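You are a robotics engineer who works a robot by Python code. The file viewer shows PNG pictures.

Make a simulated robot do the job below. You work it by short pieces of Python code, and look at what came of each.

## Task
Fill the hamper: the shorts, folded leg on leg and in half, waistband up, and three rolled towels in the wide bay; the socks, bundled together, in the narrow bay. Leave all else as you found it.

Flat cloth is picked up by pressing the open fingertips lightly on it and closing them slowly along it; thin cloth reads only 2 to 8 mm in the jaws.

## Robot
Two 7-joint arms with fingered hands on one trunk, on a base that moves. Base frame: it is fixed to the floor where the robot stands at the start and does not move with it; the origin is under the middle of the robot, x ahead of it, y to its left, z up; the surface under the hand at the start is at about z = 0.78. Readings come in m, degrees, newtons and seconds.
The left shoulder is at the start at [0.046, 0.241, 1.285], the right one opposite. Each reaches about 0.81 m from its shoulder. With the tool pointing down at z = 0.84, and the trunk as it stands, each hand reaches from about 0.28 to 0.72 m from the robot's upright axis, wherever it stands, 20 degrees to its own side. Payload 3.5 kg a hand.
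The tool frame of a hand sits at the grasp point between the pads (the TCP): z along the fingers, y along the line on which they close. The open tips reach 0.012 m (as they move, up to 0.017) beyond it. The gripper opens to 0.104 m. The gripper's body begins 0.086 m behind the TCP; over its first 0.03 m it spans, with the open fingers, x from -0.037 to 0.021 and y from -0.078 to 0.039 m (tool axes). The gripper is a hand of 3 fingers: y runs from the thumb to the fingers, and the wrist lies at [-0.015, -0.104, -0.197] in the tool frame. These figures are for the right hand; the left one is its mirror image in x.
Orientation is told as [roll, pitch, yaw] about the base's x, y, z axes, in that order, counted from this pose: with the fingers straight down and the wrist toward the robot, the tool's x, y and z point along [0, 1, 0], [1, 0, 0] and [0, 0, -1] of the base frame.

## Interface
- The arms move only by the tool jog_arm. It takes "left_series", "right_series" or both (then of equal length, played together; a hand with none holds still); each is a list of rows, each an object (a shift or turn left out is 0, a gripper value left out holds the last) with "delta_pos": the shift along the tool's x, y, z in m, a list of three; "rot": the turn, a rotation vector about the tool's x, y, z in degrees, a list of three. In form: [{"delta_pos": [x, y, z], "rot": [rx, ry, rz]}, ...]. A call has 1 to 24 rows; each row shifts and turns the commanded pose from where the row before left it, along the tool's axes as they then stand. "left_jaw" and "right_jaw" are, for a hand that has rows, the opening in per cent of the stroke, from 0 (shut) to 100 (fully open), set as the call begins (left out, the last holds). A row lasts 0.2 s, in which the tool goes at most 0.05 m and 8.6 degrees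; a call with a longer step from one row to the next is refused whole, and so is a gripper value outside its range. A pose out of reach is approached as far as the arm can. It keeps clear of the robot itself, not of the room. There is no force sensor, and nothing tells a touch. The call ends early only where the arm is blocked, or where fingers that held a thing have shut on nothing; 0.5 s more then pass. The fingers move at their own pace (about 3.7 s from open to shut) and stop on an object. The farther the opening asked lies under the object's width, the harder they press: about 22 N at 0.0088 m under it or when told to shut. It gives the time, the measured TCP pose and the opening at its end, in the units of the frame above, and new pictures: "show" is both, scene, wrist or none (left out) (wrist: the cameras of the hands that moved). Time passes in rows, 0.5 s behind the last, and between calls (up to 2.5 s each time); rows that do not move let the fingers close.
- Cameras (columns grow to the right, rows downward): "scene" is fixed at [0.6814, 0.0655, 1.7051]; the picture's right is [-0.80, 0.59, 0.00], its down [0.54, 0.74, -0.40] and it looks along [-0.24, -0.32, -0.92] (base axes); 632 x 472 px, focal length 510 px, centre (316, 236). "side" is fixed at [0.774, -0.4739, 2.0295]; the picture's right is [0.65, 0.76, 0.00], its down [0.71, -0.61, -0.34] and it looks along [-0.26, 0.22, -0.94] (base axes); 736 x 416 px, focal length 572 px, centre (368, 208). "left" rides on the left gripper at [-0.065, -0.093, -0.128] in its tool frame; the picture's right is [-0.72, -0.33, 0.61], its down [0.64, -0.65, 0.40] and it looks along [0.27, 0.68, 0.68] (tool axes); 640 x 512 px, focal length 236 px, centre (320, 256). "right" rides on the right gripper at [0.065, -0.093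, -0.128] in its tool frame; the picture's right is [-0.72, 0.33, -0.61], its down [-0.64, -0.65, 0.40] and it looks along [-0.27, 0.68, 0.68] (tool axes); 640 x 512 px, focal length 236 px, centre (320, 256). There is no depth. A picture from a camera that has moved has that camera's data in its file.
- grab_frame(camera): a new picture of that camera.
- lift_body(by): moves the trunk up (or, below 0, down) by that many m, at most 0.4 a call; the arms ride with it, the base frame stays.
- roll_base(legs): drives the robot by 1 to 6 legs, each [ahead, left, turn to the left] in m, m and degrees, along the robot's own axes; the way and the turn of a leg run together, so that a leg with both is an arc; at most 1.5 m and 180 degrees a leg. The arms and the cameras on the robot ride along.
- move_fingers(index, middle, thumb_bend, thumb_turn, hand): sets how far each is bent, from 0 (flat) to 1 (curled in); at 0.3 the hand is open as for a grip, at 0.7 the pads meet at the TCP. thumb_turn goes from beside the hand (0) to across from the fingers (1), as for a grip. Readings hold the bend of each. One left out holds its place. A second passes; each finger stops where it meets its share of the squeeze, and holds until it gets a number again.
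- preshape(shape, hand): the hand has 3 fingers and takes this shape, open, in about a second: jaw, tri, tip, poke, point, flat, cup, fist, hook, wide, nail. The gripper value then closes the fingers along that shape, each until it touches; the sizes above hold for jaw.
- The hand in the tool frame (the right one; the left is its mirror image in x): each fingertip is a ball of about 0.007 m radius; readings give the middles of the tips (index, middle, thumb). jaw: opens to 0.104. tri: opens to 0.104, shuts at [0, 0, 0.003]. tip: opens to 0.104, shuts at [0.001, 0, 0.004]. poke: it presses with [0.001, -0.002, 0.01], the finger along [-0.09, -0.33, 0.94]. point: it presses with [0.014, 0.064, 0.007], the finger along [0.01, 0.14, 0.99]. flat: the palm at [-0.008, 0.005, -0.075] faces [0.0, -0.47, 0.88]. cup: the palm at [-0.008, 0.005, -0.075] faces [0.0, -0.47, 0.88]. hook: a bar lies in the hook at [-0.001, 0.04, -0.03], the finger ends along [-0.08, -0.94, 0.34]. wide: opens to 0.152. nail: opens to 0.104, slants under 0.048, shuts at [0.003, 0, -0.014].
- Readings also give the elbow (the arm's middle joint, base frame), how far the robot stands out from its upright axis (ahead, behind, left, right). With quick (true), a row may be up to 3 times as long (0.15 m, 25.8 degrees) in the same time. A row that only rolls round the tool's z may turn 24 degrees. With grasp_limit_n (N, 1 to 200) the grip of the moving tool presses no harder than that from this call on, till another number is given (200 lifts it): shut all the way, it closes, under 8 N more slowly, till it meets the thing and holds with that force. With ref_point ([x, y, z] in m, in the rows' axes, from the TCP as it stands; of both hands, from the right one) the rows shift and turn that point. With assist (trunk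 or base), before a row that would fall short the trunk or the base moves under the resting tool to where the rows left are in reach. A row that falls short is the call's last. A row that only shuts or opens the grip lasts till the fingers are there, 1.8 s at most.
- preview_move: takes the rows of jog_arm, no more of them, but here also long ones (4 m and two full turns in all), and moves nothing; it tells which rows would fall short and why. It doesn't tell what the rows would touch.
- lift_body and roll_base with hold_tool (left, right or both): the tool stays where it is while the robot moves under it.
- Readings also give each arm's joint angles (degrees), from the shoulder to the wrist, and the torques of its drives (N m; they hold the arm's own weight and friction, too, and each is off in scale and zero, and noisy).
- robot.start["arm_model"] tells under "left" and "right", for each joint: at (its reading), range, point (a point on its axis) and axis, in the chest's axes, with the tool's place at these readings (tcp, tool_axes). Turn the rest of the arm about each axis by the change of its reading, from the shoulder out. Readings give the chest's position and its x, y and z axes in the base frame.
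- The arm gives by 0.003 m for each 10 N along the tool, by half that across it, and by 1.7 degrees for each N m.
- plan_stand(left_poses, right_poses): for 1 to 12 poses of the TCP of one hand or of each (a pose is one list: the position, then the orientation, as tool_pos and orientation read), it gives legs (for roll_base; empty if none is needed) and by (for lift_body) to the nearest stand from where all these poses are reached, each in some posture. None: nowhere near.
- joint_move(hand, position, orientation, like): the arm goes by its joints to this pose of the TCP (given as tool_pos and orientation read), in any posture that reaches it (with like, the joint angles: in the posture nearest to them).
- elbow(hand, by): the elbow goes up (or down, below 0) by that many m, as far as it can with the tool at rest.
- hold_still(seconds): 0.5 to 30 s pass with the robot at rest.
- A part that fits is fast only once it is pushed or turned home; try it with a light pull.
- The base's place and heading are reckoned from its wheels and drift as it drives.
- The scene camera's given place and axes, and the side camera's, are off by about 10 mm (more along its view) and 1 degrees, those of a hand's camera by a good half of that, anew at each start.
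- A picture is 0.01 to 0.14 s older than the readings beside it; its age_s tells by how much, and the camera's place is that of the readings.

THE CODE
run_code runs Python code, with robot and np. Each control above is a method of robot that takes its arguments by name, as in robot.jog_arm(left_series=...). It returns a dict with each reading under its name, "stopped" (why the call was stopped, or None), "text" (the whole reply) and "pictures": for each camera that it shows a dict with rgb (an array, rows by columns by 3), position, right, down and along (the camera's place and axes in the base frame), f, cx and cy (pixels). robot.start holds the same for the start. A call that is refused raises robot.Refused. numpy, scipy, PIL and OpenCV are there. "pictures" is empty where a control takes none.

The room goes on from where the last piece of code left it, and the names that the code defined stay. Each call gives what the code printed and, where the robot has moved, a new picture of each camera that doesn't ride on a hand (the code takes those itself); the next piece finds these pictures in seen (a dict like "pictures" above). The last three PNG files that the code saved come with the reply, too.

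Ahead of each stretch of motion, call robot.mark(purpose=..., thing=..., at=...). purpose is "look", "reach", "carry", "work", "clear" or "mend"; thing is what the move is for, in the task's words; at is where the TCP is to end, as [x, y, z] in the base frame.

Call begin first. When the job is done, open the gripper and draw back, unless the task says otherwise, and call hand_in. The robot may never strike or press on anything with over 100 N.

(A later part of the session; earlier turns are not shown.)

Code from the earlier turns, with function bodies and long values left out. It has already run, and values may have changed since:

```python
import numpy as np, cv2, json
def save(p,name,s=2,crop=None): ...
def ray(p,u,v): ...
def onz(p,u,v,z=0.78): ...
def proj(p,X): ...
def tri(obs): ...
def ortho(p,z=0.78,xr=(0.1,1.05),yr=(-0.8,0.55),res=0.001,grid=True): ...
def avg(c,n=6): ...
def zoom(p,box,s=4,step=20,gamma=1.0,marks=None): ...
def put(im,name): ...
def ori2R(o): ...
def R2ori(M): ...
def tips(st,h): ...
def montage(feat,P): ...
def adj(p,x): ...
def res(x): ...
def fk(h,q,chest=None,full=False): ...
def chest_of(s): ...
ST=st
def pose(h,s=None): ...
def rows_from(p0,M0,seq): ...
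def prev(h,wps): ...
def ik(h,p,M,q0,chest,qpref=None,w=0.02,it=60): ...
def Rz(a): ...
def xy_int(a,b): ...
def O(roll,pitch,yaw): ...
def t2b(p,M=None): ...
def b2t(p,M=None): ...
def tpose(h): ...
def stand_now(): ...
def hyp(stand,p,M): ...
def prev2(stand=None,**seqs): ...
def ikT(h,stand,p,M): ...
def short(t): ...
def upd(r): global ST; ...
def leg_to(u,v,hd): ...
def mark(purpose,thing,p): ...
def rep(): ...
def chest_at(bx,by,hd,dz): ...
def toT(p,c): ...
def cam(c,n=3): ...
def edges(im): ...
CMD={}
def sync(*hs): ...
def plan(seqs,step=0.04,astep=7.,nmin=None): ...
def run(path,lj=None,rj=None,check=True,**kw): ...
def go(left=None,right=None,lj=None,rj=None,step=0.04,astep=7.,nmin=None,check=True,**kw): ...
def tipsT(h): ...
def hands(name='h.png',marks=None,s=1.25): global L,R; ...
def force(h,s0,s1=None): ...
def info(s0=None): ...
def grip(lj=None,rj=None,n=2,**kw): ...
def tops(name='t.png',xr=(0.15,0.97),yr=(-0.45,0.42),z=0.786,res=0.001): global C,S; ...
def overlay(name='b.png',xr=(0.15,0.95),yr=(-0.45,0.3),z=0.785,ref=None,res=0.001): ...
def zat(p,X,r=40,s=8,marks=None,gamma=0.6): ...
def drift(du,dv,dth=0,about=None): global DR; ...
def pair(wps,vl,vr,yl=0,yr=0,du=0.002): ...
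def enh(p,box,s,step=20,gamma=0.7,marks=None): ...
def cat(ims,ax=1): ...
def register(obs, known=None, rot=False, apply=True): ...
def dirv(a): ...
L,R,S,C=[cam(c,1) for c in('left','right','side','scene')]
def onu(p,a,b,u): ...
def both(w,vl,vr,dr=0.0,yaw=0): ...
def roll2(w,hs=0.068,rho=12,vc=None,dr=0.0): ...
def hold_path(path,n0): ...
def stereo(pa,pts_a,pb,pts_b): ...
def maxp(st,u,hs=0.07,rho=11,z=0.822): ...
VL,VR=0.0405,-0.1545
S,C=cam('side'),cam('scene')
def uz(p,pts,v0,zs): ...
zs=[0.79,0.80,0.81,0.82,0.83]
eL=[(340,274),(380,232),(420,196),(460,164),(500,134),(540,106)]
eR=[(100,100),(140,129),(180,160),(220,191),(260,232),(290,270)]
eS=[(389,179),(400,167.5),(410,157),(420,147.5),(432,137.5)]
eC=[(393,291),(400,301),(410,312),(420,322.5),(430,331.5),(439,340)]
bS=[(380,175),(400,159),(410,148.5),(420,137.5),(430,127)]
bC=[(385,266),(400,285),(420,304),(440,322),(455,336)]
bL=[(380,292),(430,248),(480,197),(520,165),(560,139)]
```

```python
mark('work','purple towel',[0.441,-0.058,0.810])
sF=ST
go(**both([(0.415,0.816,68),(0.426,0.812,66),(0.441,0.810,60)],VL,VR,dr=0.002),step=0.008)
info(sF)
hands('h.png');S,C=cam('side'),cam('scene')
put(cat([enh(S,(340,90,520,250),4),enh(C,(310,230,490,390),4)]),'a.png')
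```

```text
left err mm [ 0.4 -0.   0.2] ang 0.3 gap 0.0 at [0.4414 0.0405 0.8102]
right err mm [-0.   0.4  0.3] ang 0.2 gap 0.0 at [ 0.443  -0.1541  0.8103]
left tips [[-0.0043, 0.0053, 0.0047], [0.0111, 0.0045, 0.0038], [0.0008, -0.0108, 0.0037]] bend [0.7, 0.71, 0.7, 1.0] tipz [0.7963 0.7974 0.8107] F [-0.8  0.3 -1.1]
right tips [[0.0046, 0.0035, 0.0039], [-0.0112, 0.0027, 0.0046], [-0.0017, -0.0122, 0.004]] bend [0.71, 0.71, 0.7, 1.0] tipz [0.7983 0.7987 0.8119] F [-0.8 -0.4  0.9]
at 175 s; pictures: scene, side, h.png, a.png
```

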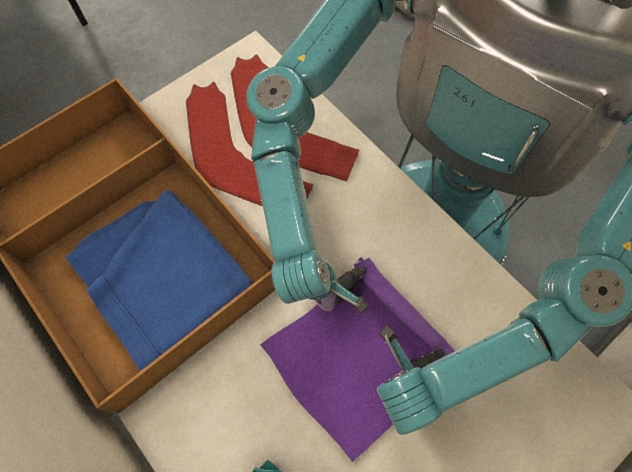

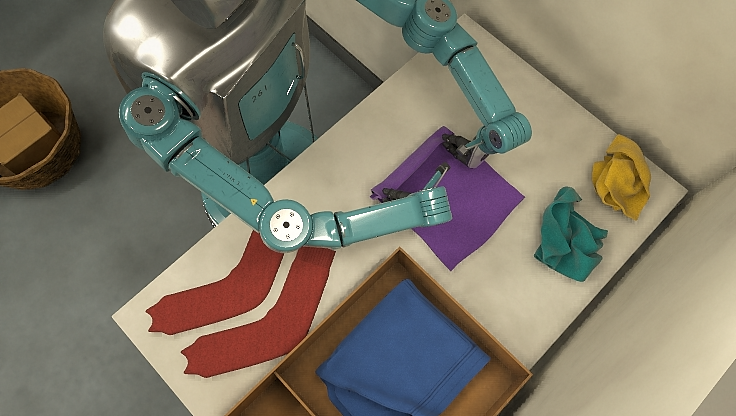

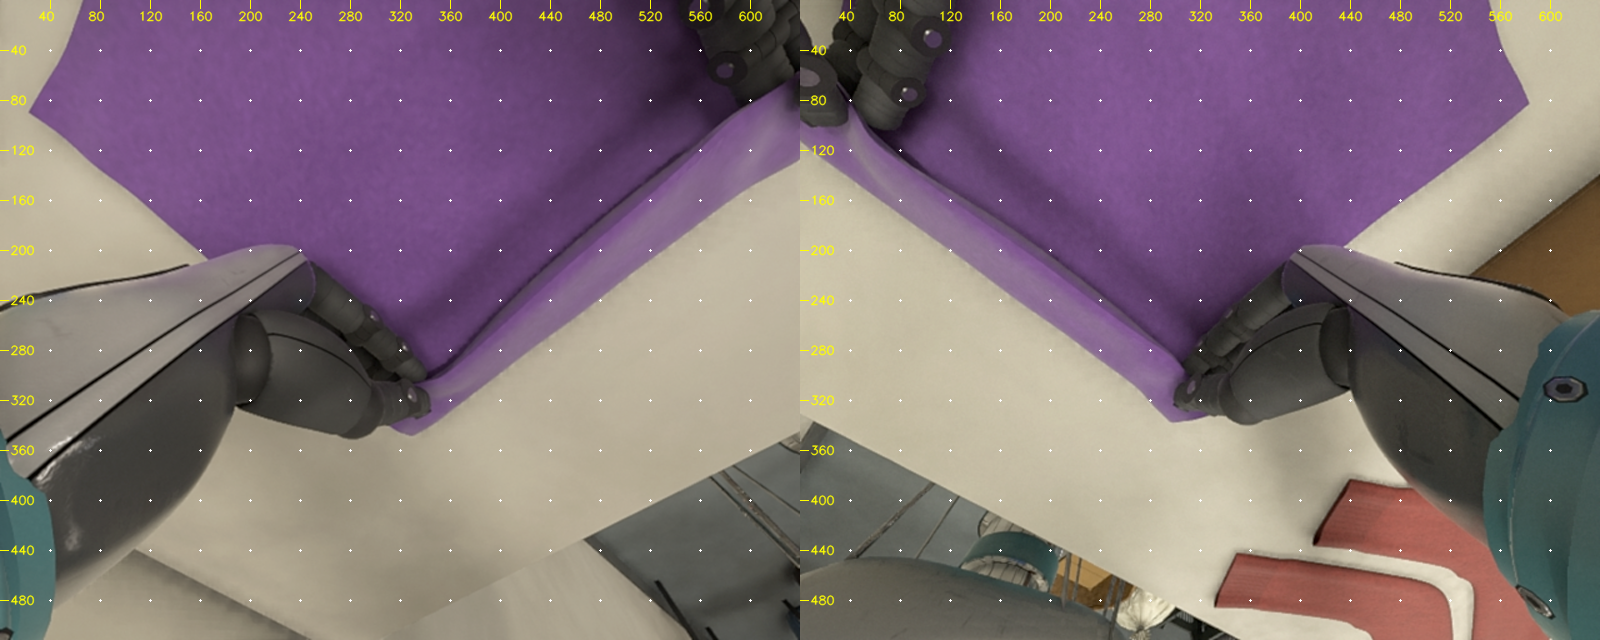

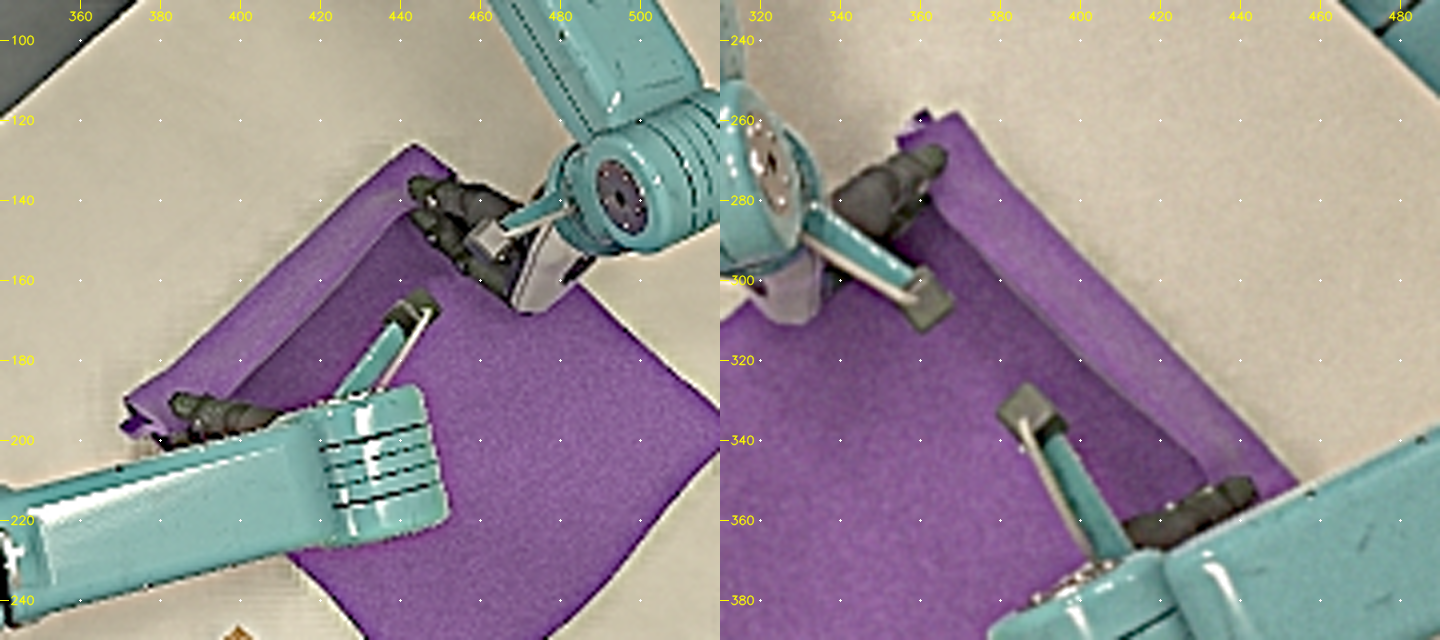

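```python
mark('work','purple towel',[0.43,-0.05,0.845])
go(**both([(0.449,0.8075,56)],VL,VR,dr=0.002),step=0.008)
VC=-0.05
def mixp(w,vl,vr,dr=0.002):
    # w: (u,z,pitch,f): f=0 hands at vl,vr untilted; f=1 at VC+-HS tilted by RHO
    return dict(left=[([u,vl+f*(VC+HS-vl),z],O(-RHO*f,p,0)) for u,z,p,f in w],right=[([u+dr,vr+f*(VC-HS-vr),z],O(RHO*f,p,0)) for u,z,p,f in w])
HS,RHO=0.07,11
p=plan(mixp([(0.455,0.813,55,0),(0.475,0.826,50,0),(0.465,0.846,25,0.4),(0.43,0.845,-5,1)],VL,VR),step=[0.004,0.012,0.02,0.03],astep=8)
print(len(p['left']))
r=run(hold_path(p,1),45,45)
rep()
hands('h.png');tops('t.png',xr=(0.25,0.75),yr=(-0.3,0.2),res=0.0007)
```

```text
left err mm [ 0.2 -0.   0.7] ang 0.2 gap 0.0 at [0.4492 0.0405 0.8082]
right err mm [ 0.5 -0.2 -0. ] ang 0.2 gap 0.0 at [ 0.4515 -0.1547  0.8075]
12
left err mm [ 0.3  0.3 -0.5] ang 0.3 gap 0.0478 at [0.4303 0.0203 0.8445]
right err mm [-0.6  0.1 -0.2] ang 0.1 gap 0.0478 at [ 0.4314 -0.1199  0.8448]
left [0.4303 0.0203 0.8445] [-11.   -5.3   0.1] gap 0.0478 q [69.5, 54.2, -73.5, 124.9, 38.0, -60.6, 65.0] elbow [0.12 0.28 1.02]
right [ 0.4314 -0.1199  0.8448] [10.9 -5.  -0. ] gap 0.0478 q [94.9, 13.9, -103.8, 118.2, 36.0, -94.0, 125.7] elbow [ 0.42 -0.42  1.08]
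stand [-0.025 -0.238 13.855 -0.159] t 179.6
at 180 s; pictures: scene, side, h.png, t.png
```

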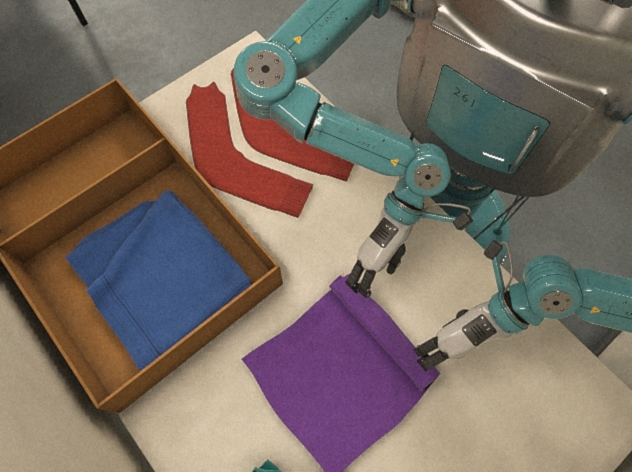

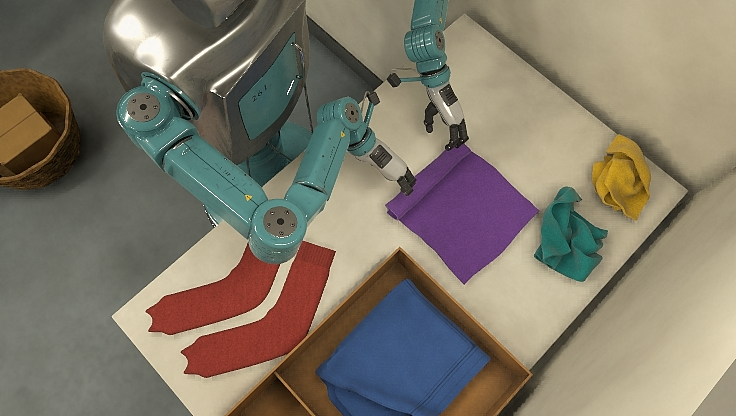

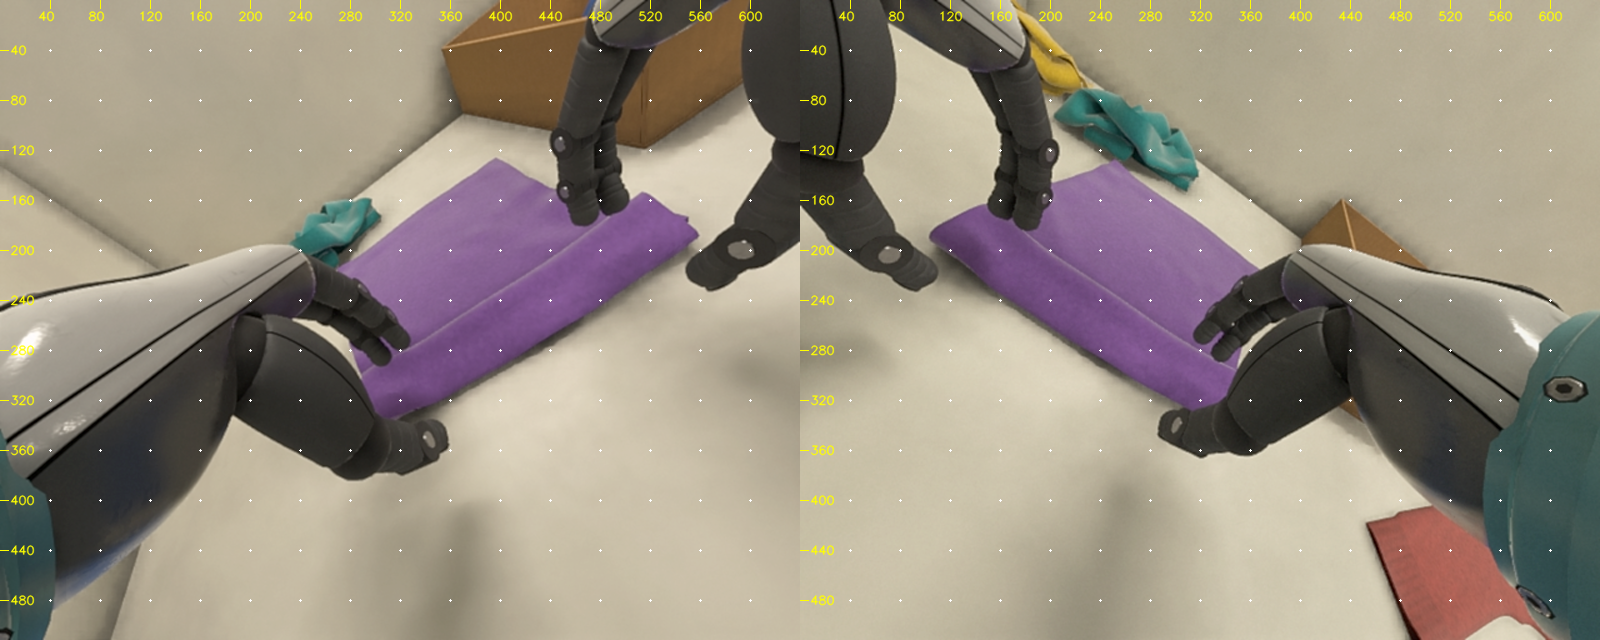

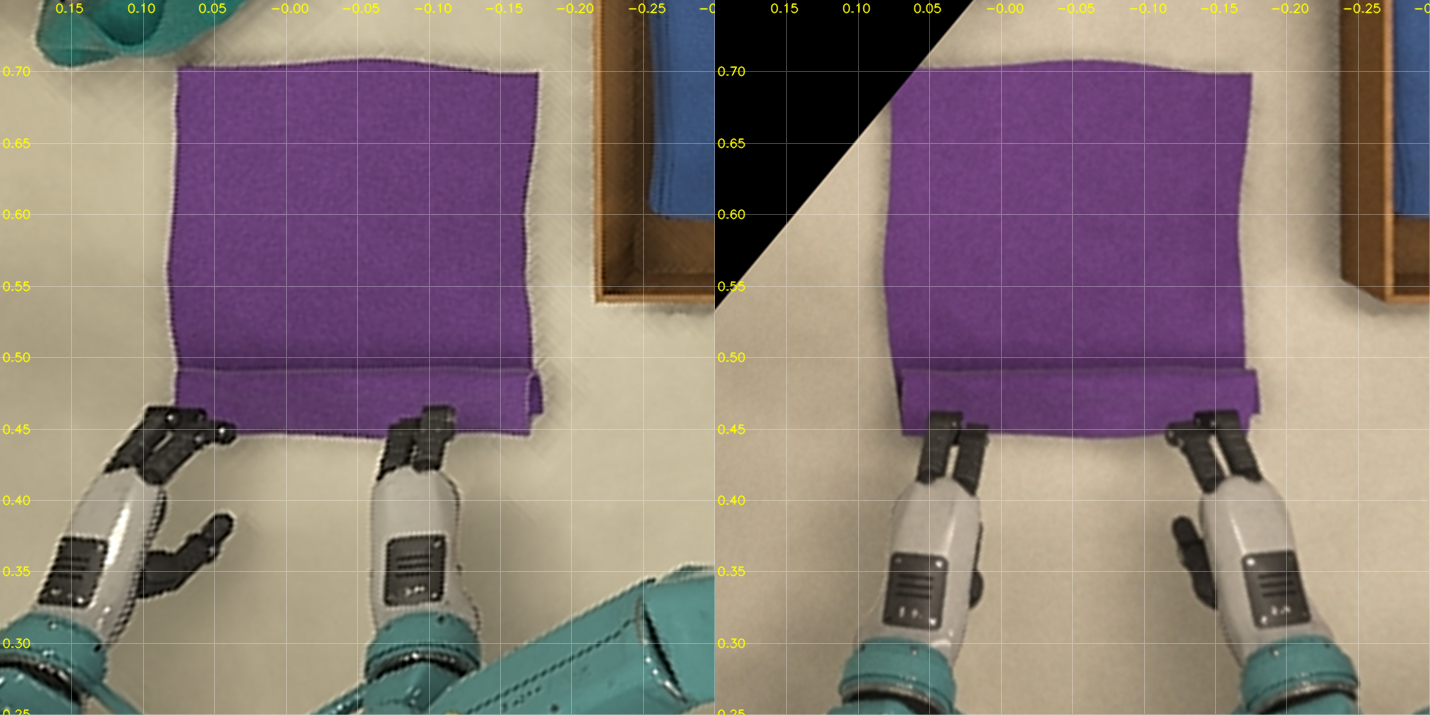

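```python
put(cat([enh(L,(420,0,640,260),3.5,20,0.5),enh(R,(270,180,490,400),4,20,0.5)]),'a.png')
put(cat([zat(S,[0.47,-0.17,0.79],25,14),zat(C,[0.47,0.07,0.79],25,14)]),'b.png')
```

```text
at 180 s; pictures: a.png, b.png
```

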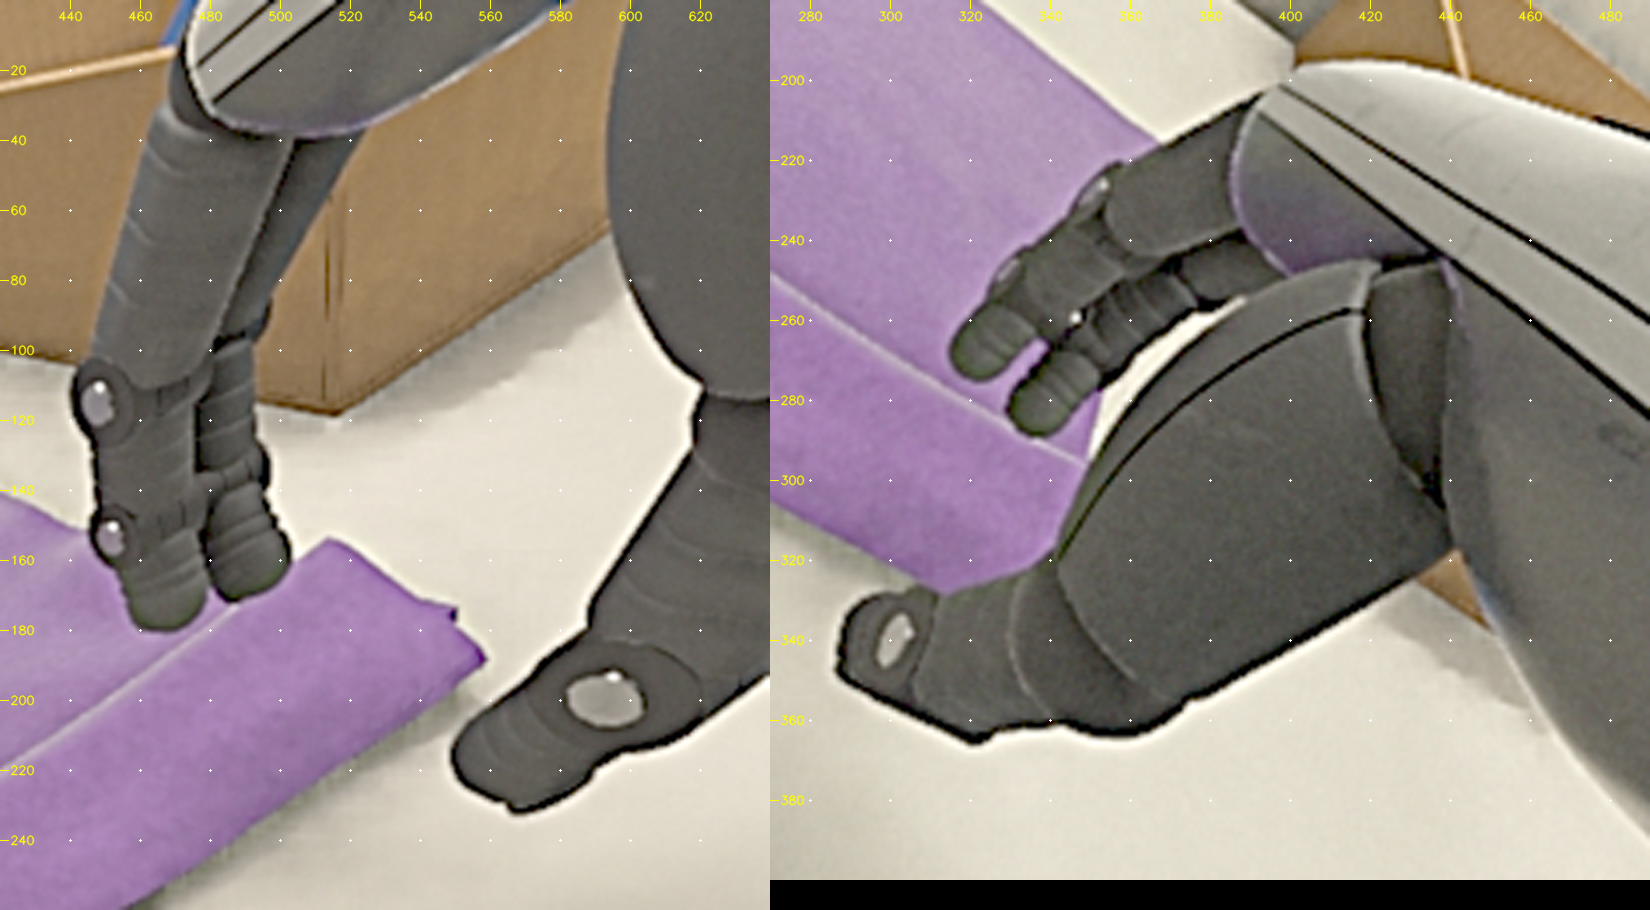

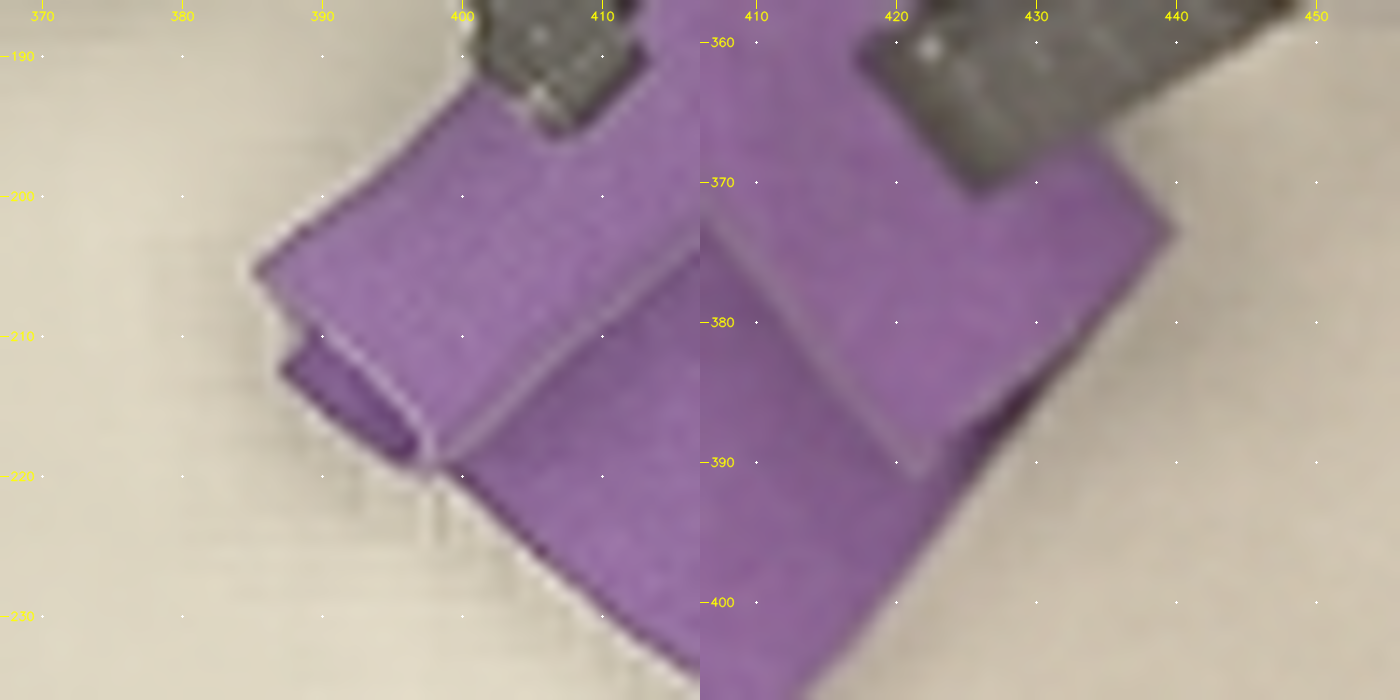

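```python
p,M=tpose('right')
for n,o in(('PIP',[(L,447.5,115),(R,351,229)]),('DIP',[(L,451.5,154),(R,329.5,247.5)]),('thIP',[(L,593,200),(R,301,340)])):
    X,e=tri(o);print(n,(M.T@(X-p)).round(4),e)
print(tri([(L,513.5,154),(S,398,219.5),(R,349,296)]),tri([(L,559,188),(S,385,205.3)]),tri([(L,550,174),(S,387,212.5)]))
print(tri([(R,104,189),(C,440,373.5)]))
zs=[0.785,0.79,0.795,0.80,0.805]
print('rear L',uz(L,[(340,325),(400,290),(480,242),(540,203)],-0.05,zs))
```

```text
PIP [ 0.0154  0.0447 -0.0347] [0.0003, 0.0003]
DIP [ 0.0141  0.0397 -0.0101] [0.0003, 0.0003]
thIP [ 0.0079 -0.0402 -0.0162] [0.0001, 0.0001]
(array([ 0.49448476, -0.17313356,  0.80074195]), [0.005, 0.0041, 0.0086]) (array([ 0.4468902 , -0.17168224,  0.79171835]), [0.0, 0.0]) (array([ 0.46247867, -0.18074799,  0.7915329 ]), [0.0, 0.0])
(array([0.44828993, 0.06827345, 0.79592161]), [0.0001, 0.0001])
rear L [0.4472 0.4441 0.441  0.4379 0.4347]
at 180 s; pictures: none, as the robot has not moved
```

```python
def toe(w,hs=0.072,yw=15,vc=None,dr=0.0):
    vc=VC if vc is None else vc
    return dict(left=[([u,vc+hs,z],O(0,p,-yw)) for u,z,p in w],right=[([u+dr,vc-hs,z],O(0,p,yw)) for u,z,p in w])
mark('work','purple towel',[0.505,-0.05,0.805])
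sF=ST
go(**toe([(0.424,0.82,-2),(0.427,0.8035,-2),(0.44,0.8028,-2),(0.505,0.8045,-2)]),step=[0.02,0.008,0.008,0.012])
info(sF);rep()
hands('h.png');tops('t.png',xr=(0.3,0.8),yr=(-0.3,0.2),res=0.0007)
```

```text
left err mm [-0.3 -0.2 -0. ] ang 0.2 gap 0.0475 at [0.5047 0.0218 0.8045]
right err mm [-0.4  0.5  0.5] ang 0.3 gap 0.0478 at [ 0.5046 -0.1215  0.805 ]
left tips [[-0.0061, 0.0309, 0.0037], [0.0108, 0.0309, 0.0036], [-0.0004, -0.0315, 0.003]] bend [0.52, 0.52, 0.51, 1.0] tipz [0.7949 0.795  0.7933] F [ 1.4 -0.2 -3.6]
right tips [[0.0058, 0.0309, 0.0042], [-0.0114, 0.0294, 0.004], [-0.0002, -0.0321, 0.0034]] bend [0.52, 0.52, 0.52, 1.0] tipz [0.7948 0.795  0.7935] F [-2.  -1.3  1.2]
left [0.5047 0.0218 0.8045] [ -0.1  -2.1 -14.9] gap 0.0475 q [76.2, 40.8, -79.7, 100.9, 47.3, -54.2, 38.2] elbow [0.19 0.24 1.02]
right [ 0.5046 -0.1215  0.805 ] [-0.1 -1.9 14.8] gap 0.0478 q [96.8, 15.0, -108.1, 100.3, 41.0, -73.8, 98.8] elbow [ 0.42 -0.43  1.09]
stand [-0.025 -0.238 13.855 -0.159] t 182.6
at 183 s; pictures: scene, side, h.png, t.png
```

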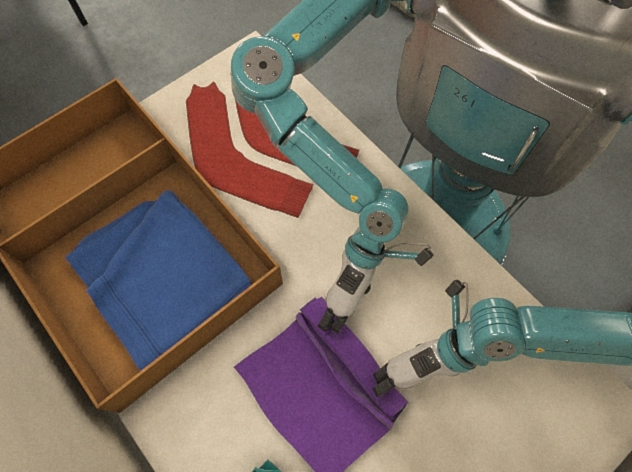

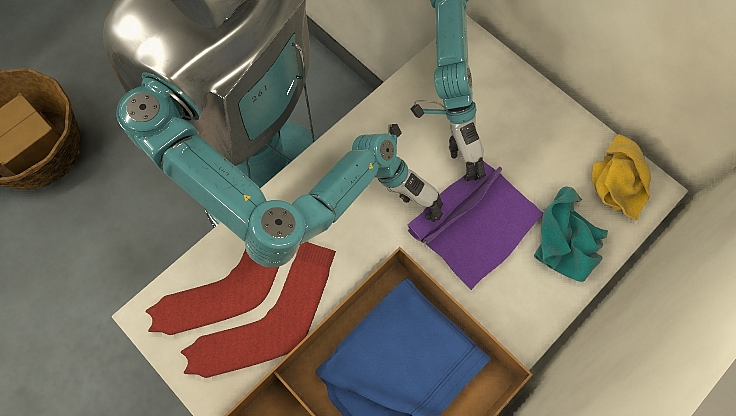

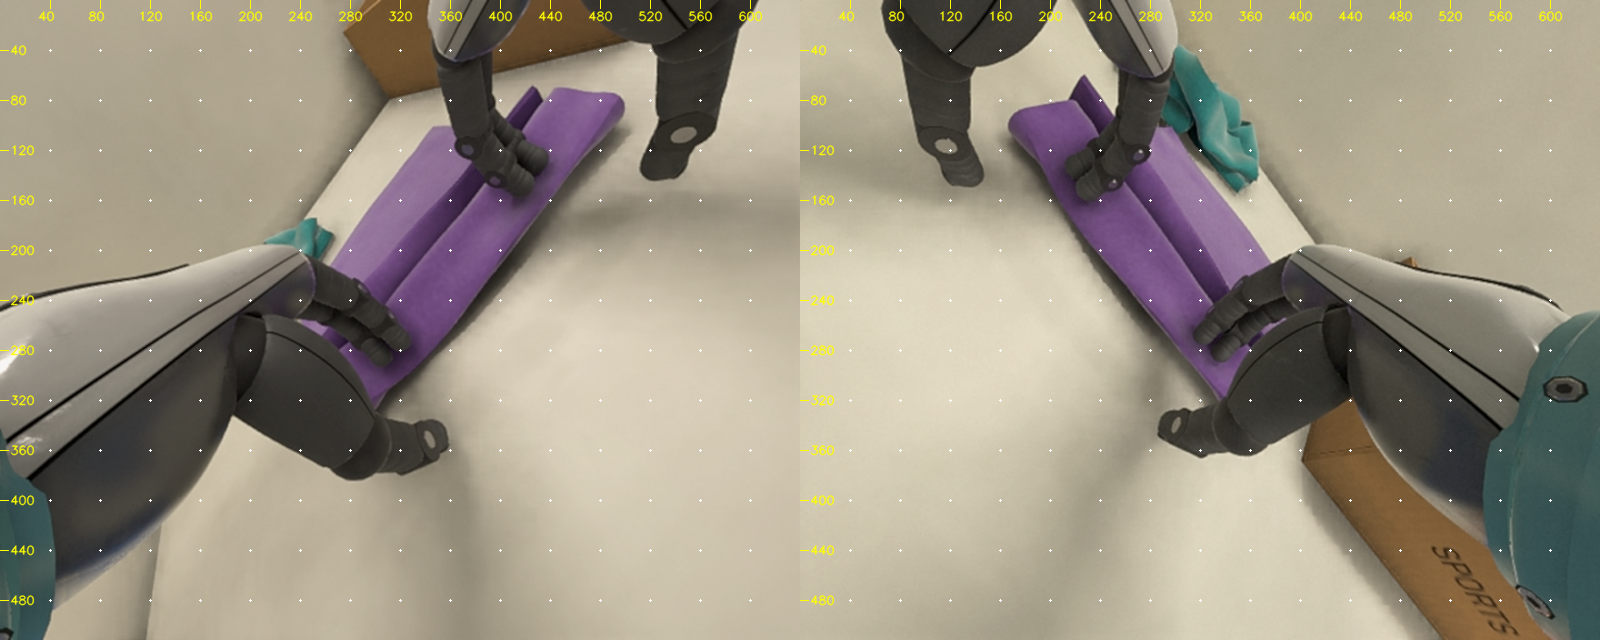

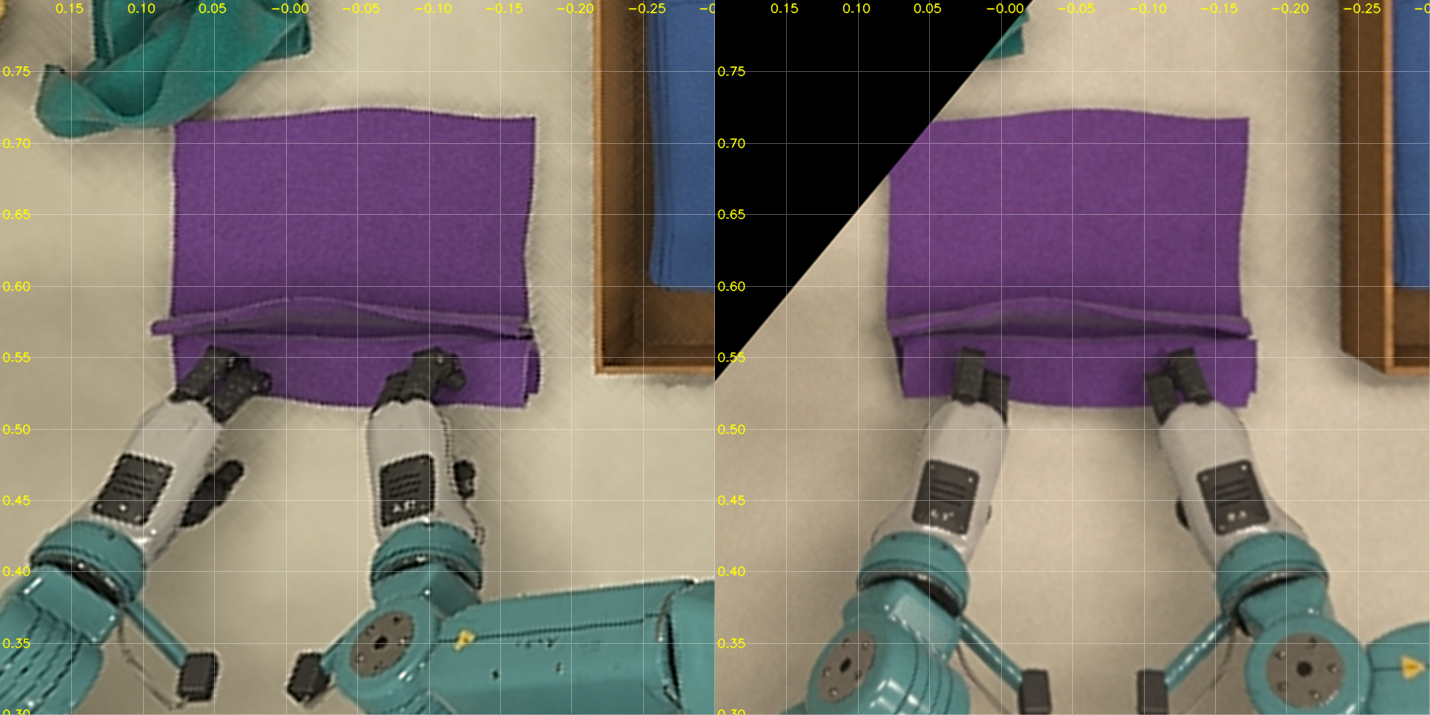

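```python
mark('mend','purple towel',[0.385,-0.05,0.801])
sF=ST
go(**toe([(0.503,0.8012,-3),(0.47,0.801,-3),(0.385,0.801,-3)]),step=[0.004,0.015,0.02])
info(sF);rep()
hands('h.png');tops('t.png',xr=(0.25,0.75),yr=(-0.3,0.2),res=0.0007)
```

```text
left err mm [-0.2 -0.  -0.1] ang 0.2 gap 0.0476 at [0.3848 0.022  0.8009]
right err mm [ 0.2 -0.5  0.2] ang 0.2 gap 0.0478 at [ 0.3852 -0.1225  0.8012]
left tips [[-0.0061, 0.0309, 0.0037], [0.0108, 0.0309, 0.0036], [-0.0004, -0.0315, 0.003]] bend [0.52, 0.52, 0.51, 1.0] tipz [0.7918 0.7919 0.7893] F [-0.5  0.4  4.5]
right tips [[0.0058, 0.0309, 0.0042], [-0.0114, 0.0294, 0.004], [-0.0002, -0.0321, 0.0034]] bend [0.52, 0.52, 0.52, 1.0] tipz [0.7916 0.7918 0.7891] F [ 2.2  1.5 -1. ]
left [0.3848 0.022  0.8009] [  0.1  -2.9 -14.8] gap 0.0476 q [68.2, 56.7, -80.9, 129.0, 33.4, -59.2, 52.5] elbow [0.11 0.29 1.02]
right [ 0.3852 -0.1225  0.8012] [-0.2 -3.  15. ] gap 0.0478 q [93.8, 8.6, -110.1, 118.4, 36.1, -92.6, 116.2] elbow [ 0.42 -0.39  1.07]
stand [-0.025 -0.238 13.855 -0.16 ] t 184.7
at 185 s; pictures: scene, side, h.png, t.png
```

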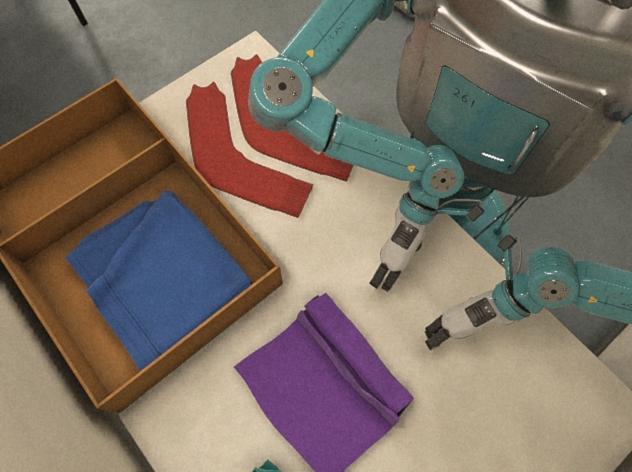

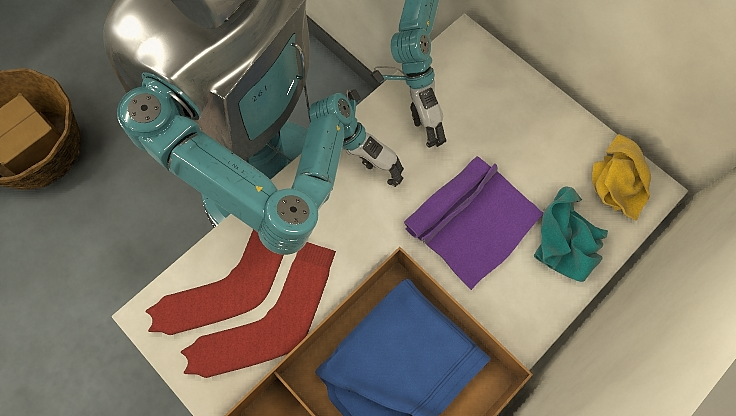

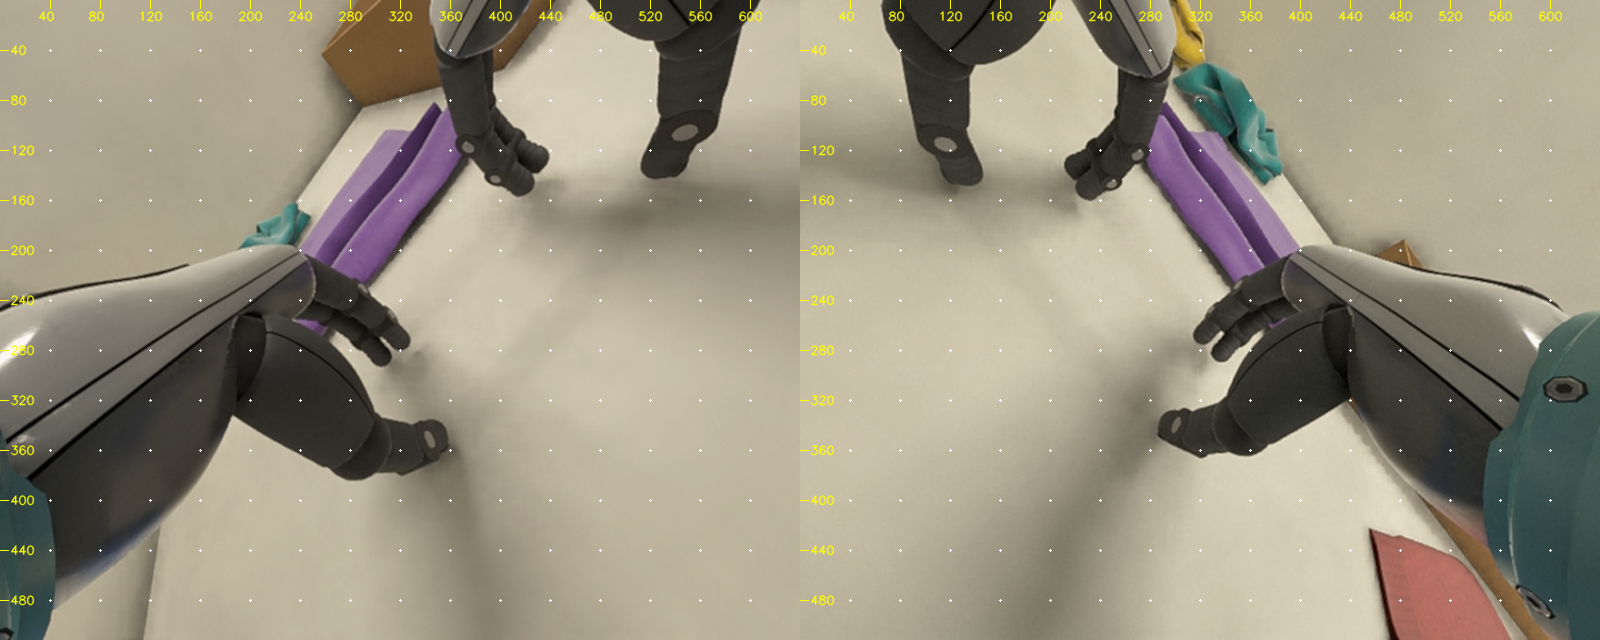

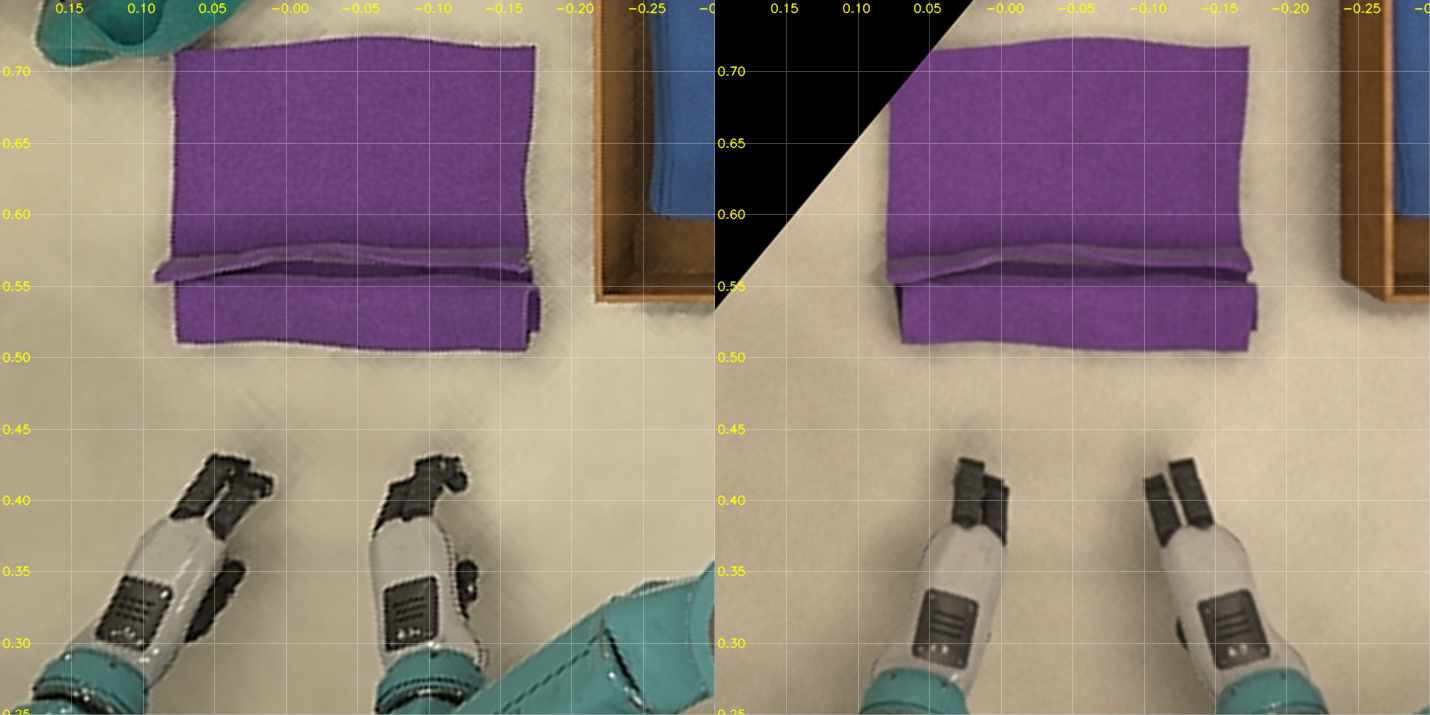

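```python
mark('mend','purple towel',[0.515,-0.05,0.7935])
VL,VR=0.045,-0.143
sF=ST
go(**both([(0.43,0.825,-6),(0.505,0.828,-11),(0.517,0.808,-12),(0.517,0.7935,-12)],VL,VR,dr=-0.005),lj=36,rj=36,step=[0.03,0.03,0.015,0.006])
info(sF)
hands('h.png')
```

```text
left err mm [-0.3 -0.6  4.6] ang 0.1 gap 0.0374 at [0.5167 0.0444 0.7981]
right err mm [-0.9  1.1  4.1] ang 0.4 gap 0.0371 at [ 0.5111 -0.1419  0.7976]
left tips [[-0.0054, 0.0254, 0.004], [0.0109, 0.0262, 0.0036], [-0.0004, -0.0272, 0.0025]] bend [0.56, 0.55, 0.56, 1.0] tipz [0.7925 0.7931 0.783 ] F [-1.5 -0.2  4.4]
right tips [[0.0045, 0.0265, 0.0039], [-0.0118, 0.0263, 0.0036], [0.0002, -0.0261, 0.0031]] bend [0.56, 0.56, 0.56, 1.0] tipz [0.7922 0.7925 0.7822] F [-1.6  0.   5.6]
at 187 s; pictures: scene, side, h.png
```

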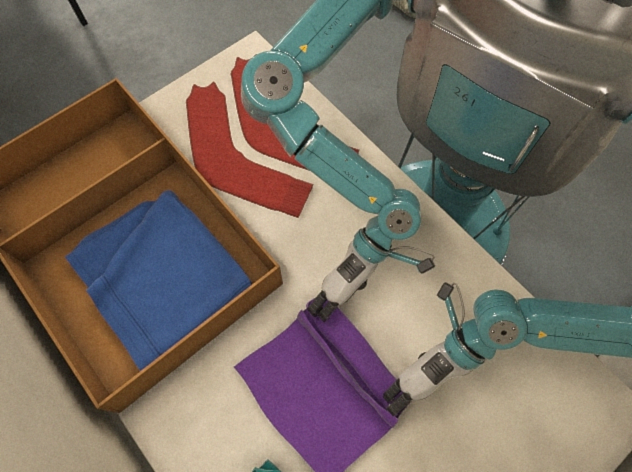

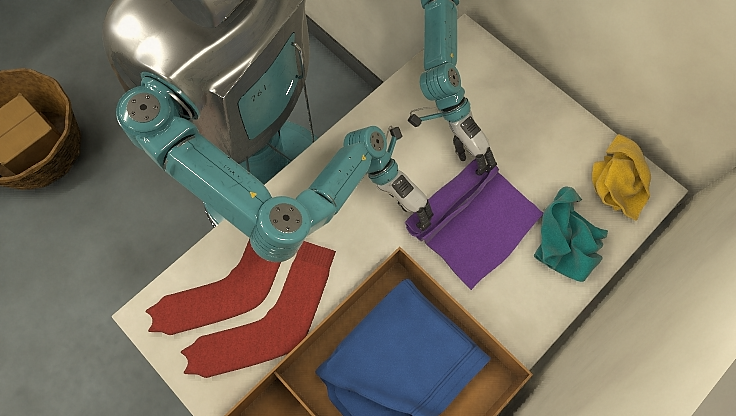

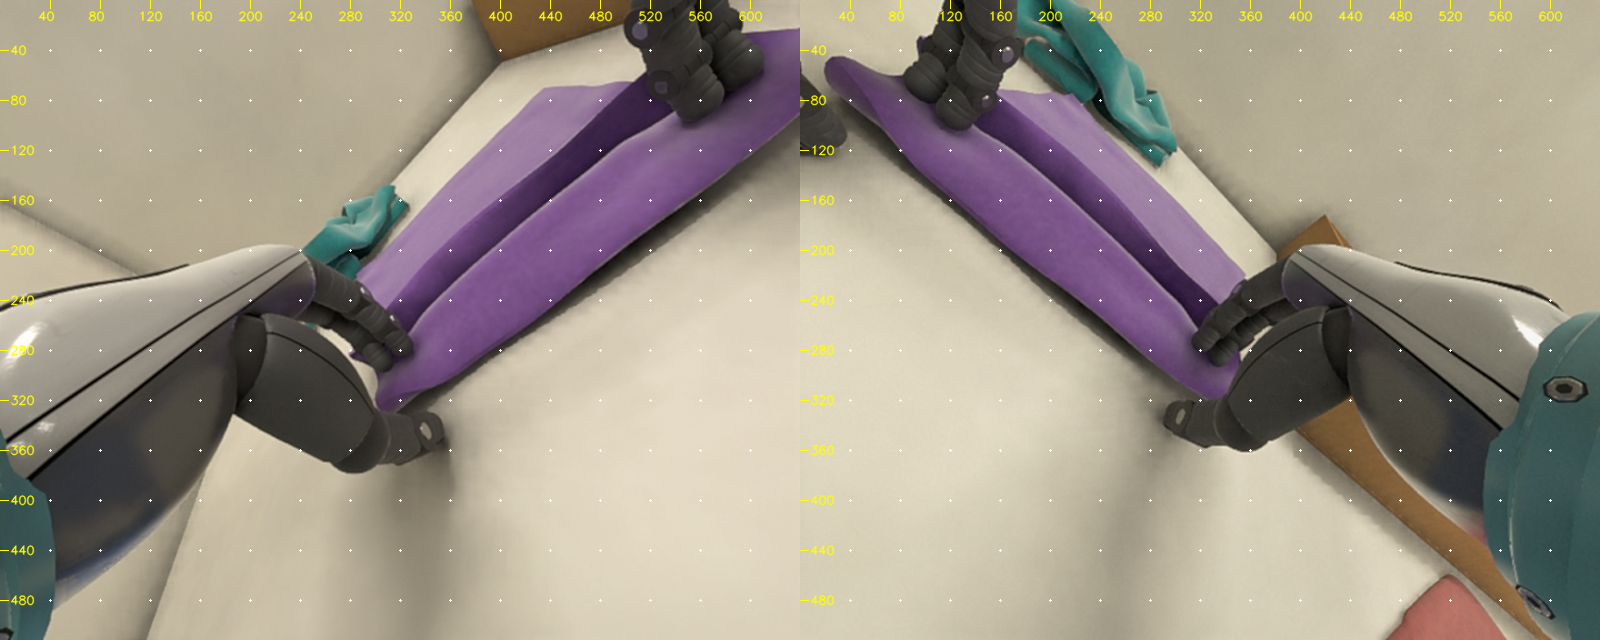

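```python
def run_then_wait(path,nw,lj=None,rj=None,**kw):
    a={h+'_series':rows_from(*CMD[h],path[h])+[{} for _ in range(nw)] for h in path}
    if lj is not None: a['left_jaw']=lj
    if rj is not None: a['right_jaw']=rj
    t=ST['time_s'];r=upd(robot.jog_arm(**a,**kw))
    for h in path: CMD[h]=path[h][-1]
    print('dt',round(ST['time_s']-t,1),[ (tpose(h)[0].round(4),ST[h+'_finger_gap']) for h in path])
    return r
run_then_wait(plan(both([(0.518,0.7935,-8)],VL,VR,dr=-0.005)),1,0,0)
info(sF)
hands('h.png')
```

```text
dt 1.0 [(array([0.5195, 0.0445, 0.7977]), 0.0156), (array([ 0.5144, -0.1423,  0.7971]), 0.0173)]
left tips [[-0.0053, 0.017, 0.0043], [0.0116, 0.0178, 0.0036], [0.0003, -0.0151, 0.0031]] bend [0.62, 0.62, 0.65, 1.0] tipz [0.7891 0.7899 0.7853] F [ 3.5 -0.9  0.8]
right tips [[0.0067, 0.0175, 0.0045], [-0.0117, 0.0167, 0.0045], [0.0005, -0.0167, 0.0019]] bend [0.62, 0.62, 0.64, 1.0] tipz [0.7883 0.7882 0.7857] F [2.4 0.9 3.9]
at 189 s; pictures: scene, side, h.png
```

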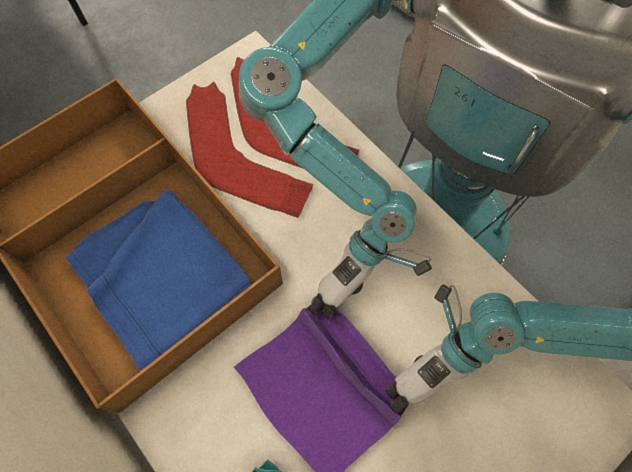

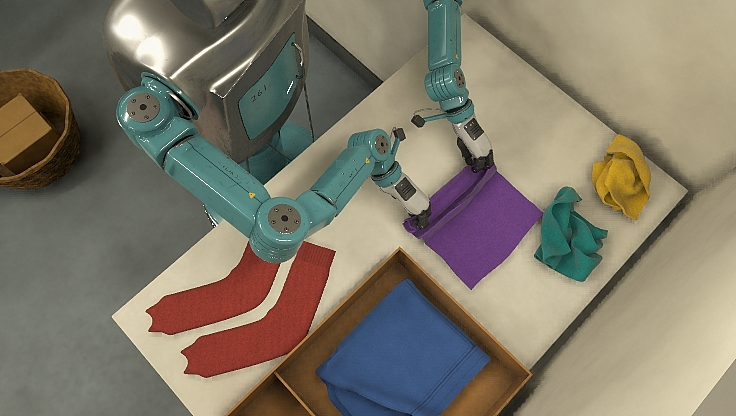

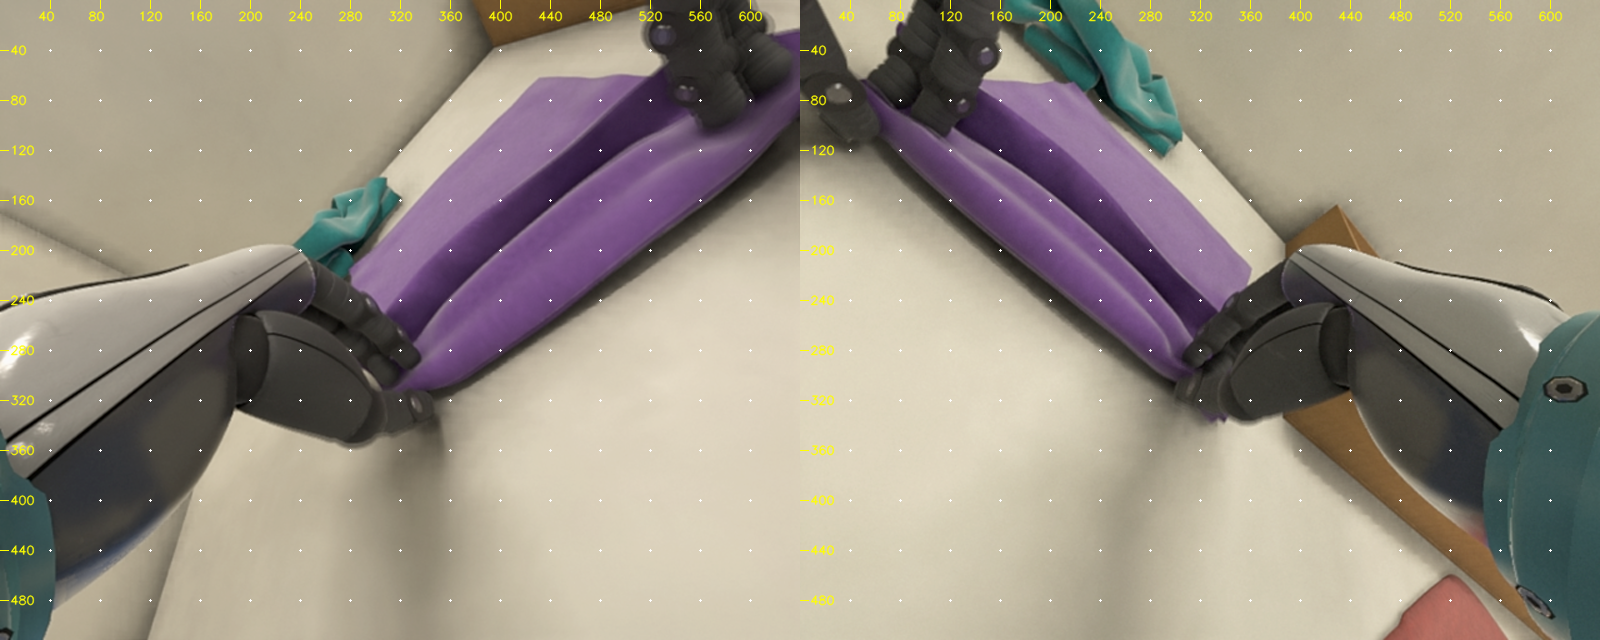

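```python
r=robot.grab_frame(camera='left');print(r.keys());print(r['text'][:600])
hands('h.png');S,C=cam('side'),cam('scene')
put(cat([enh(S,(380,140,540,280),5),enh(C,(280,280,440,440),4.4)]),'a.png')
```

```text
dict_keys(['stopped', 'text', 'taken', 'pictures'])
taken
at 189 s; pictures: h.png, a.png
```

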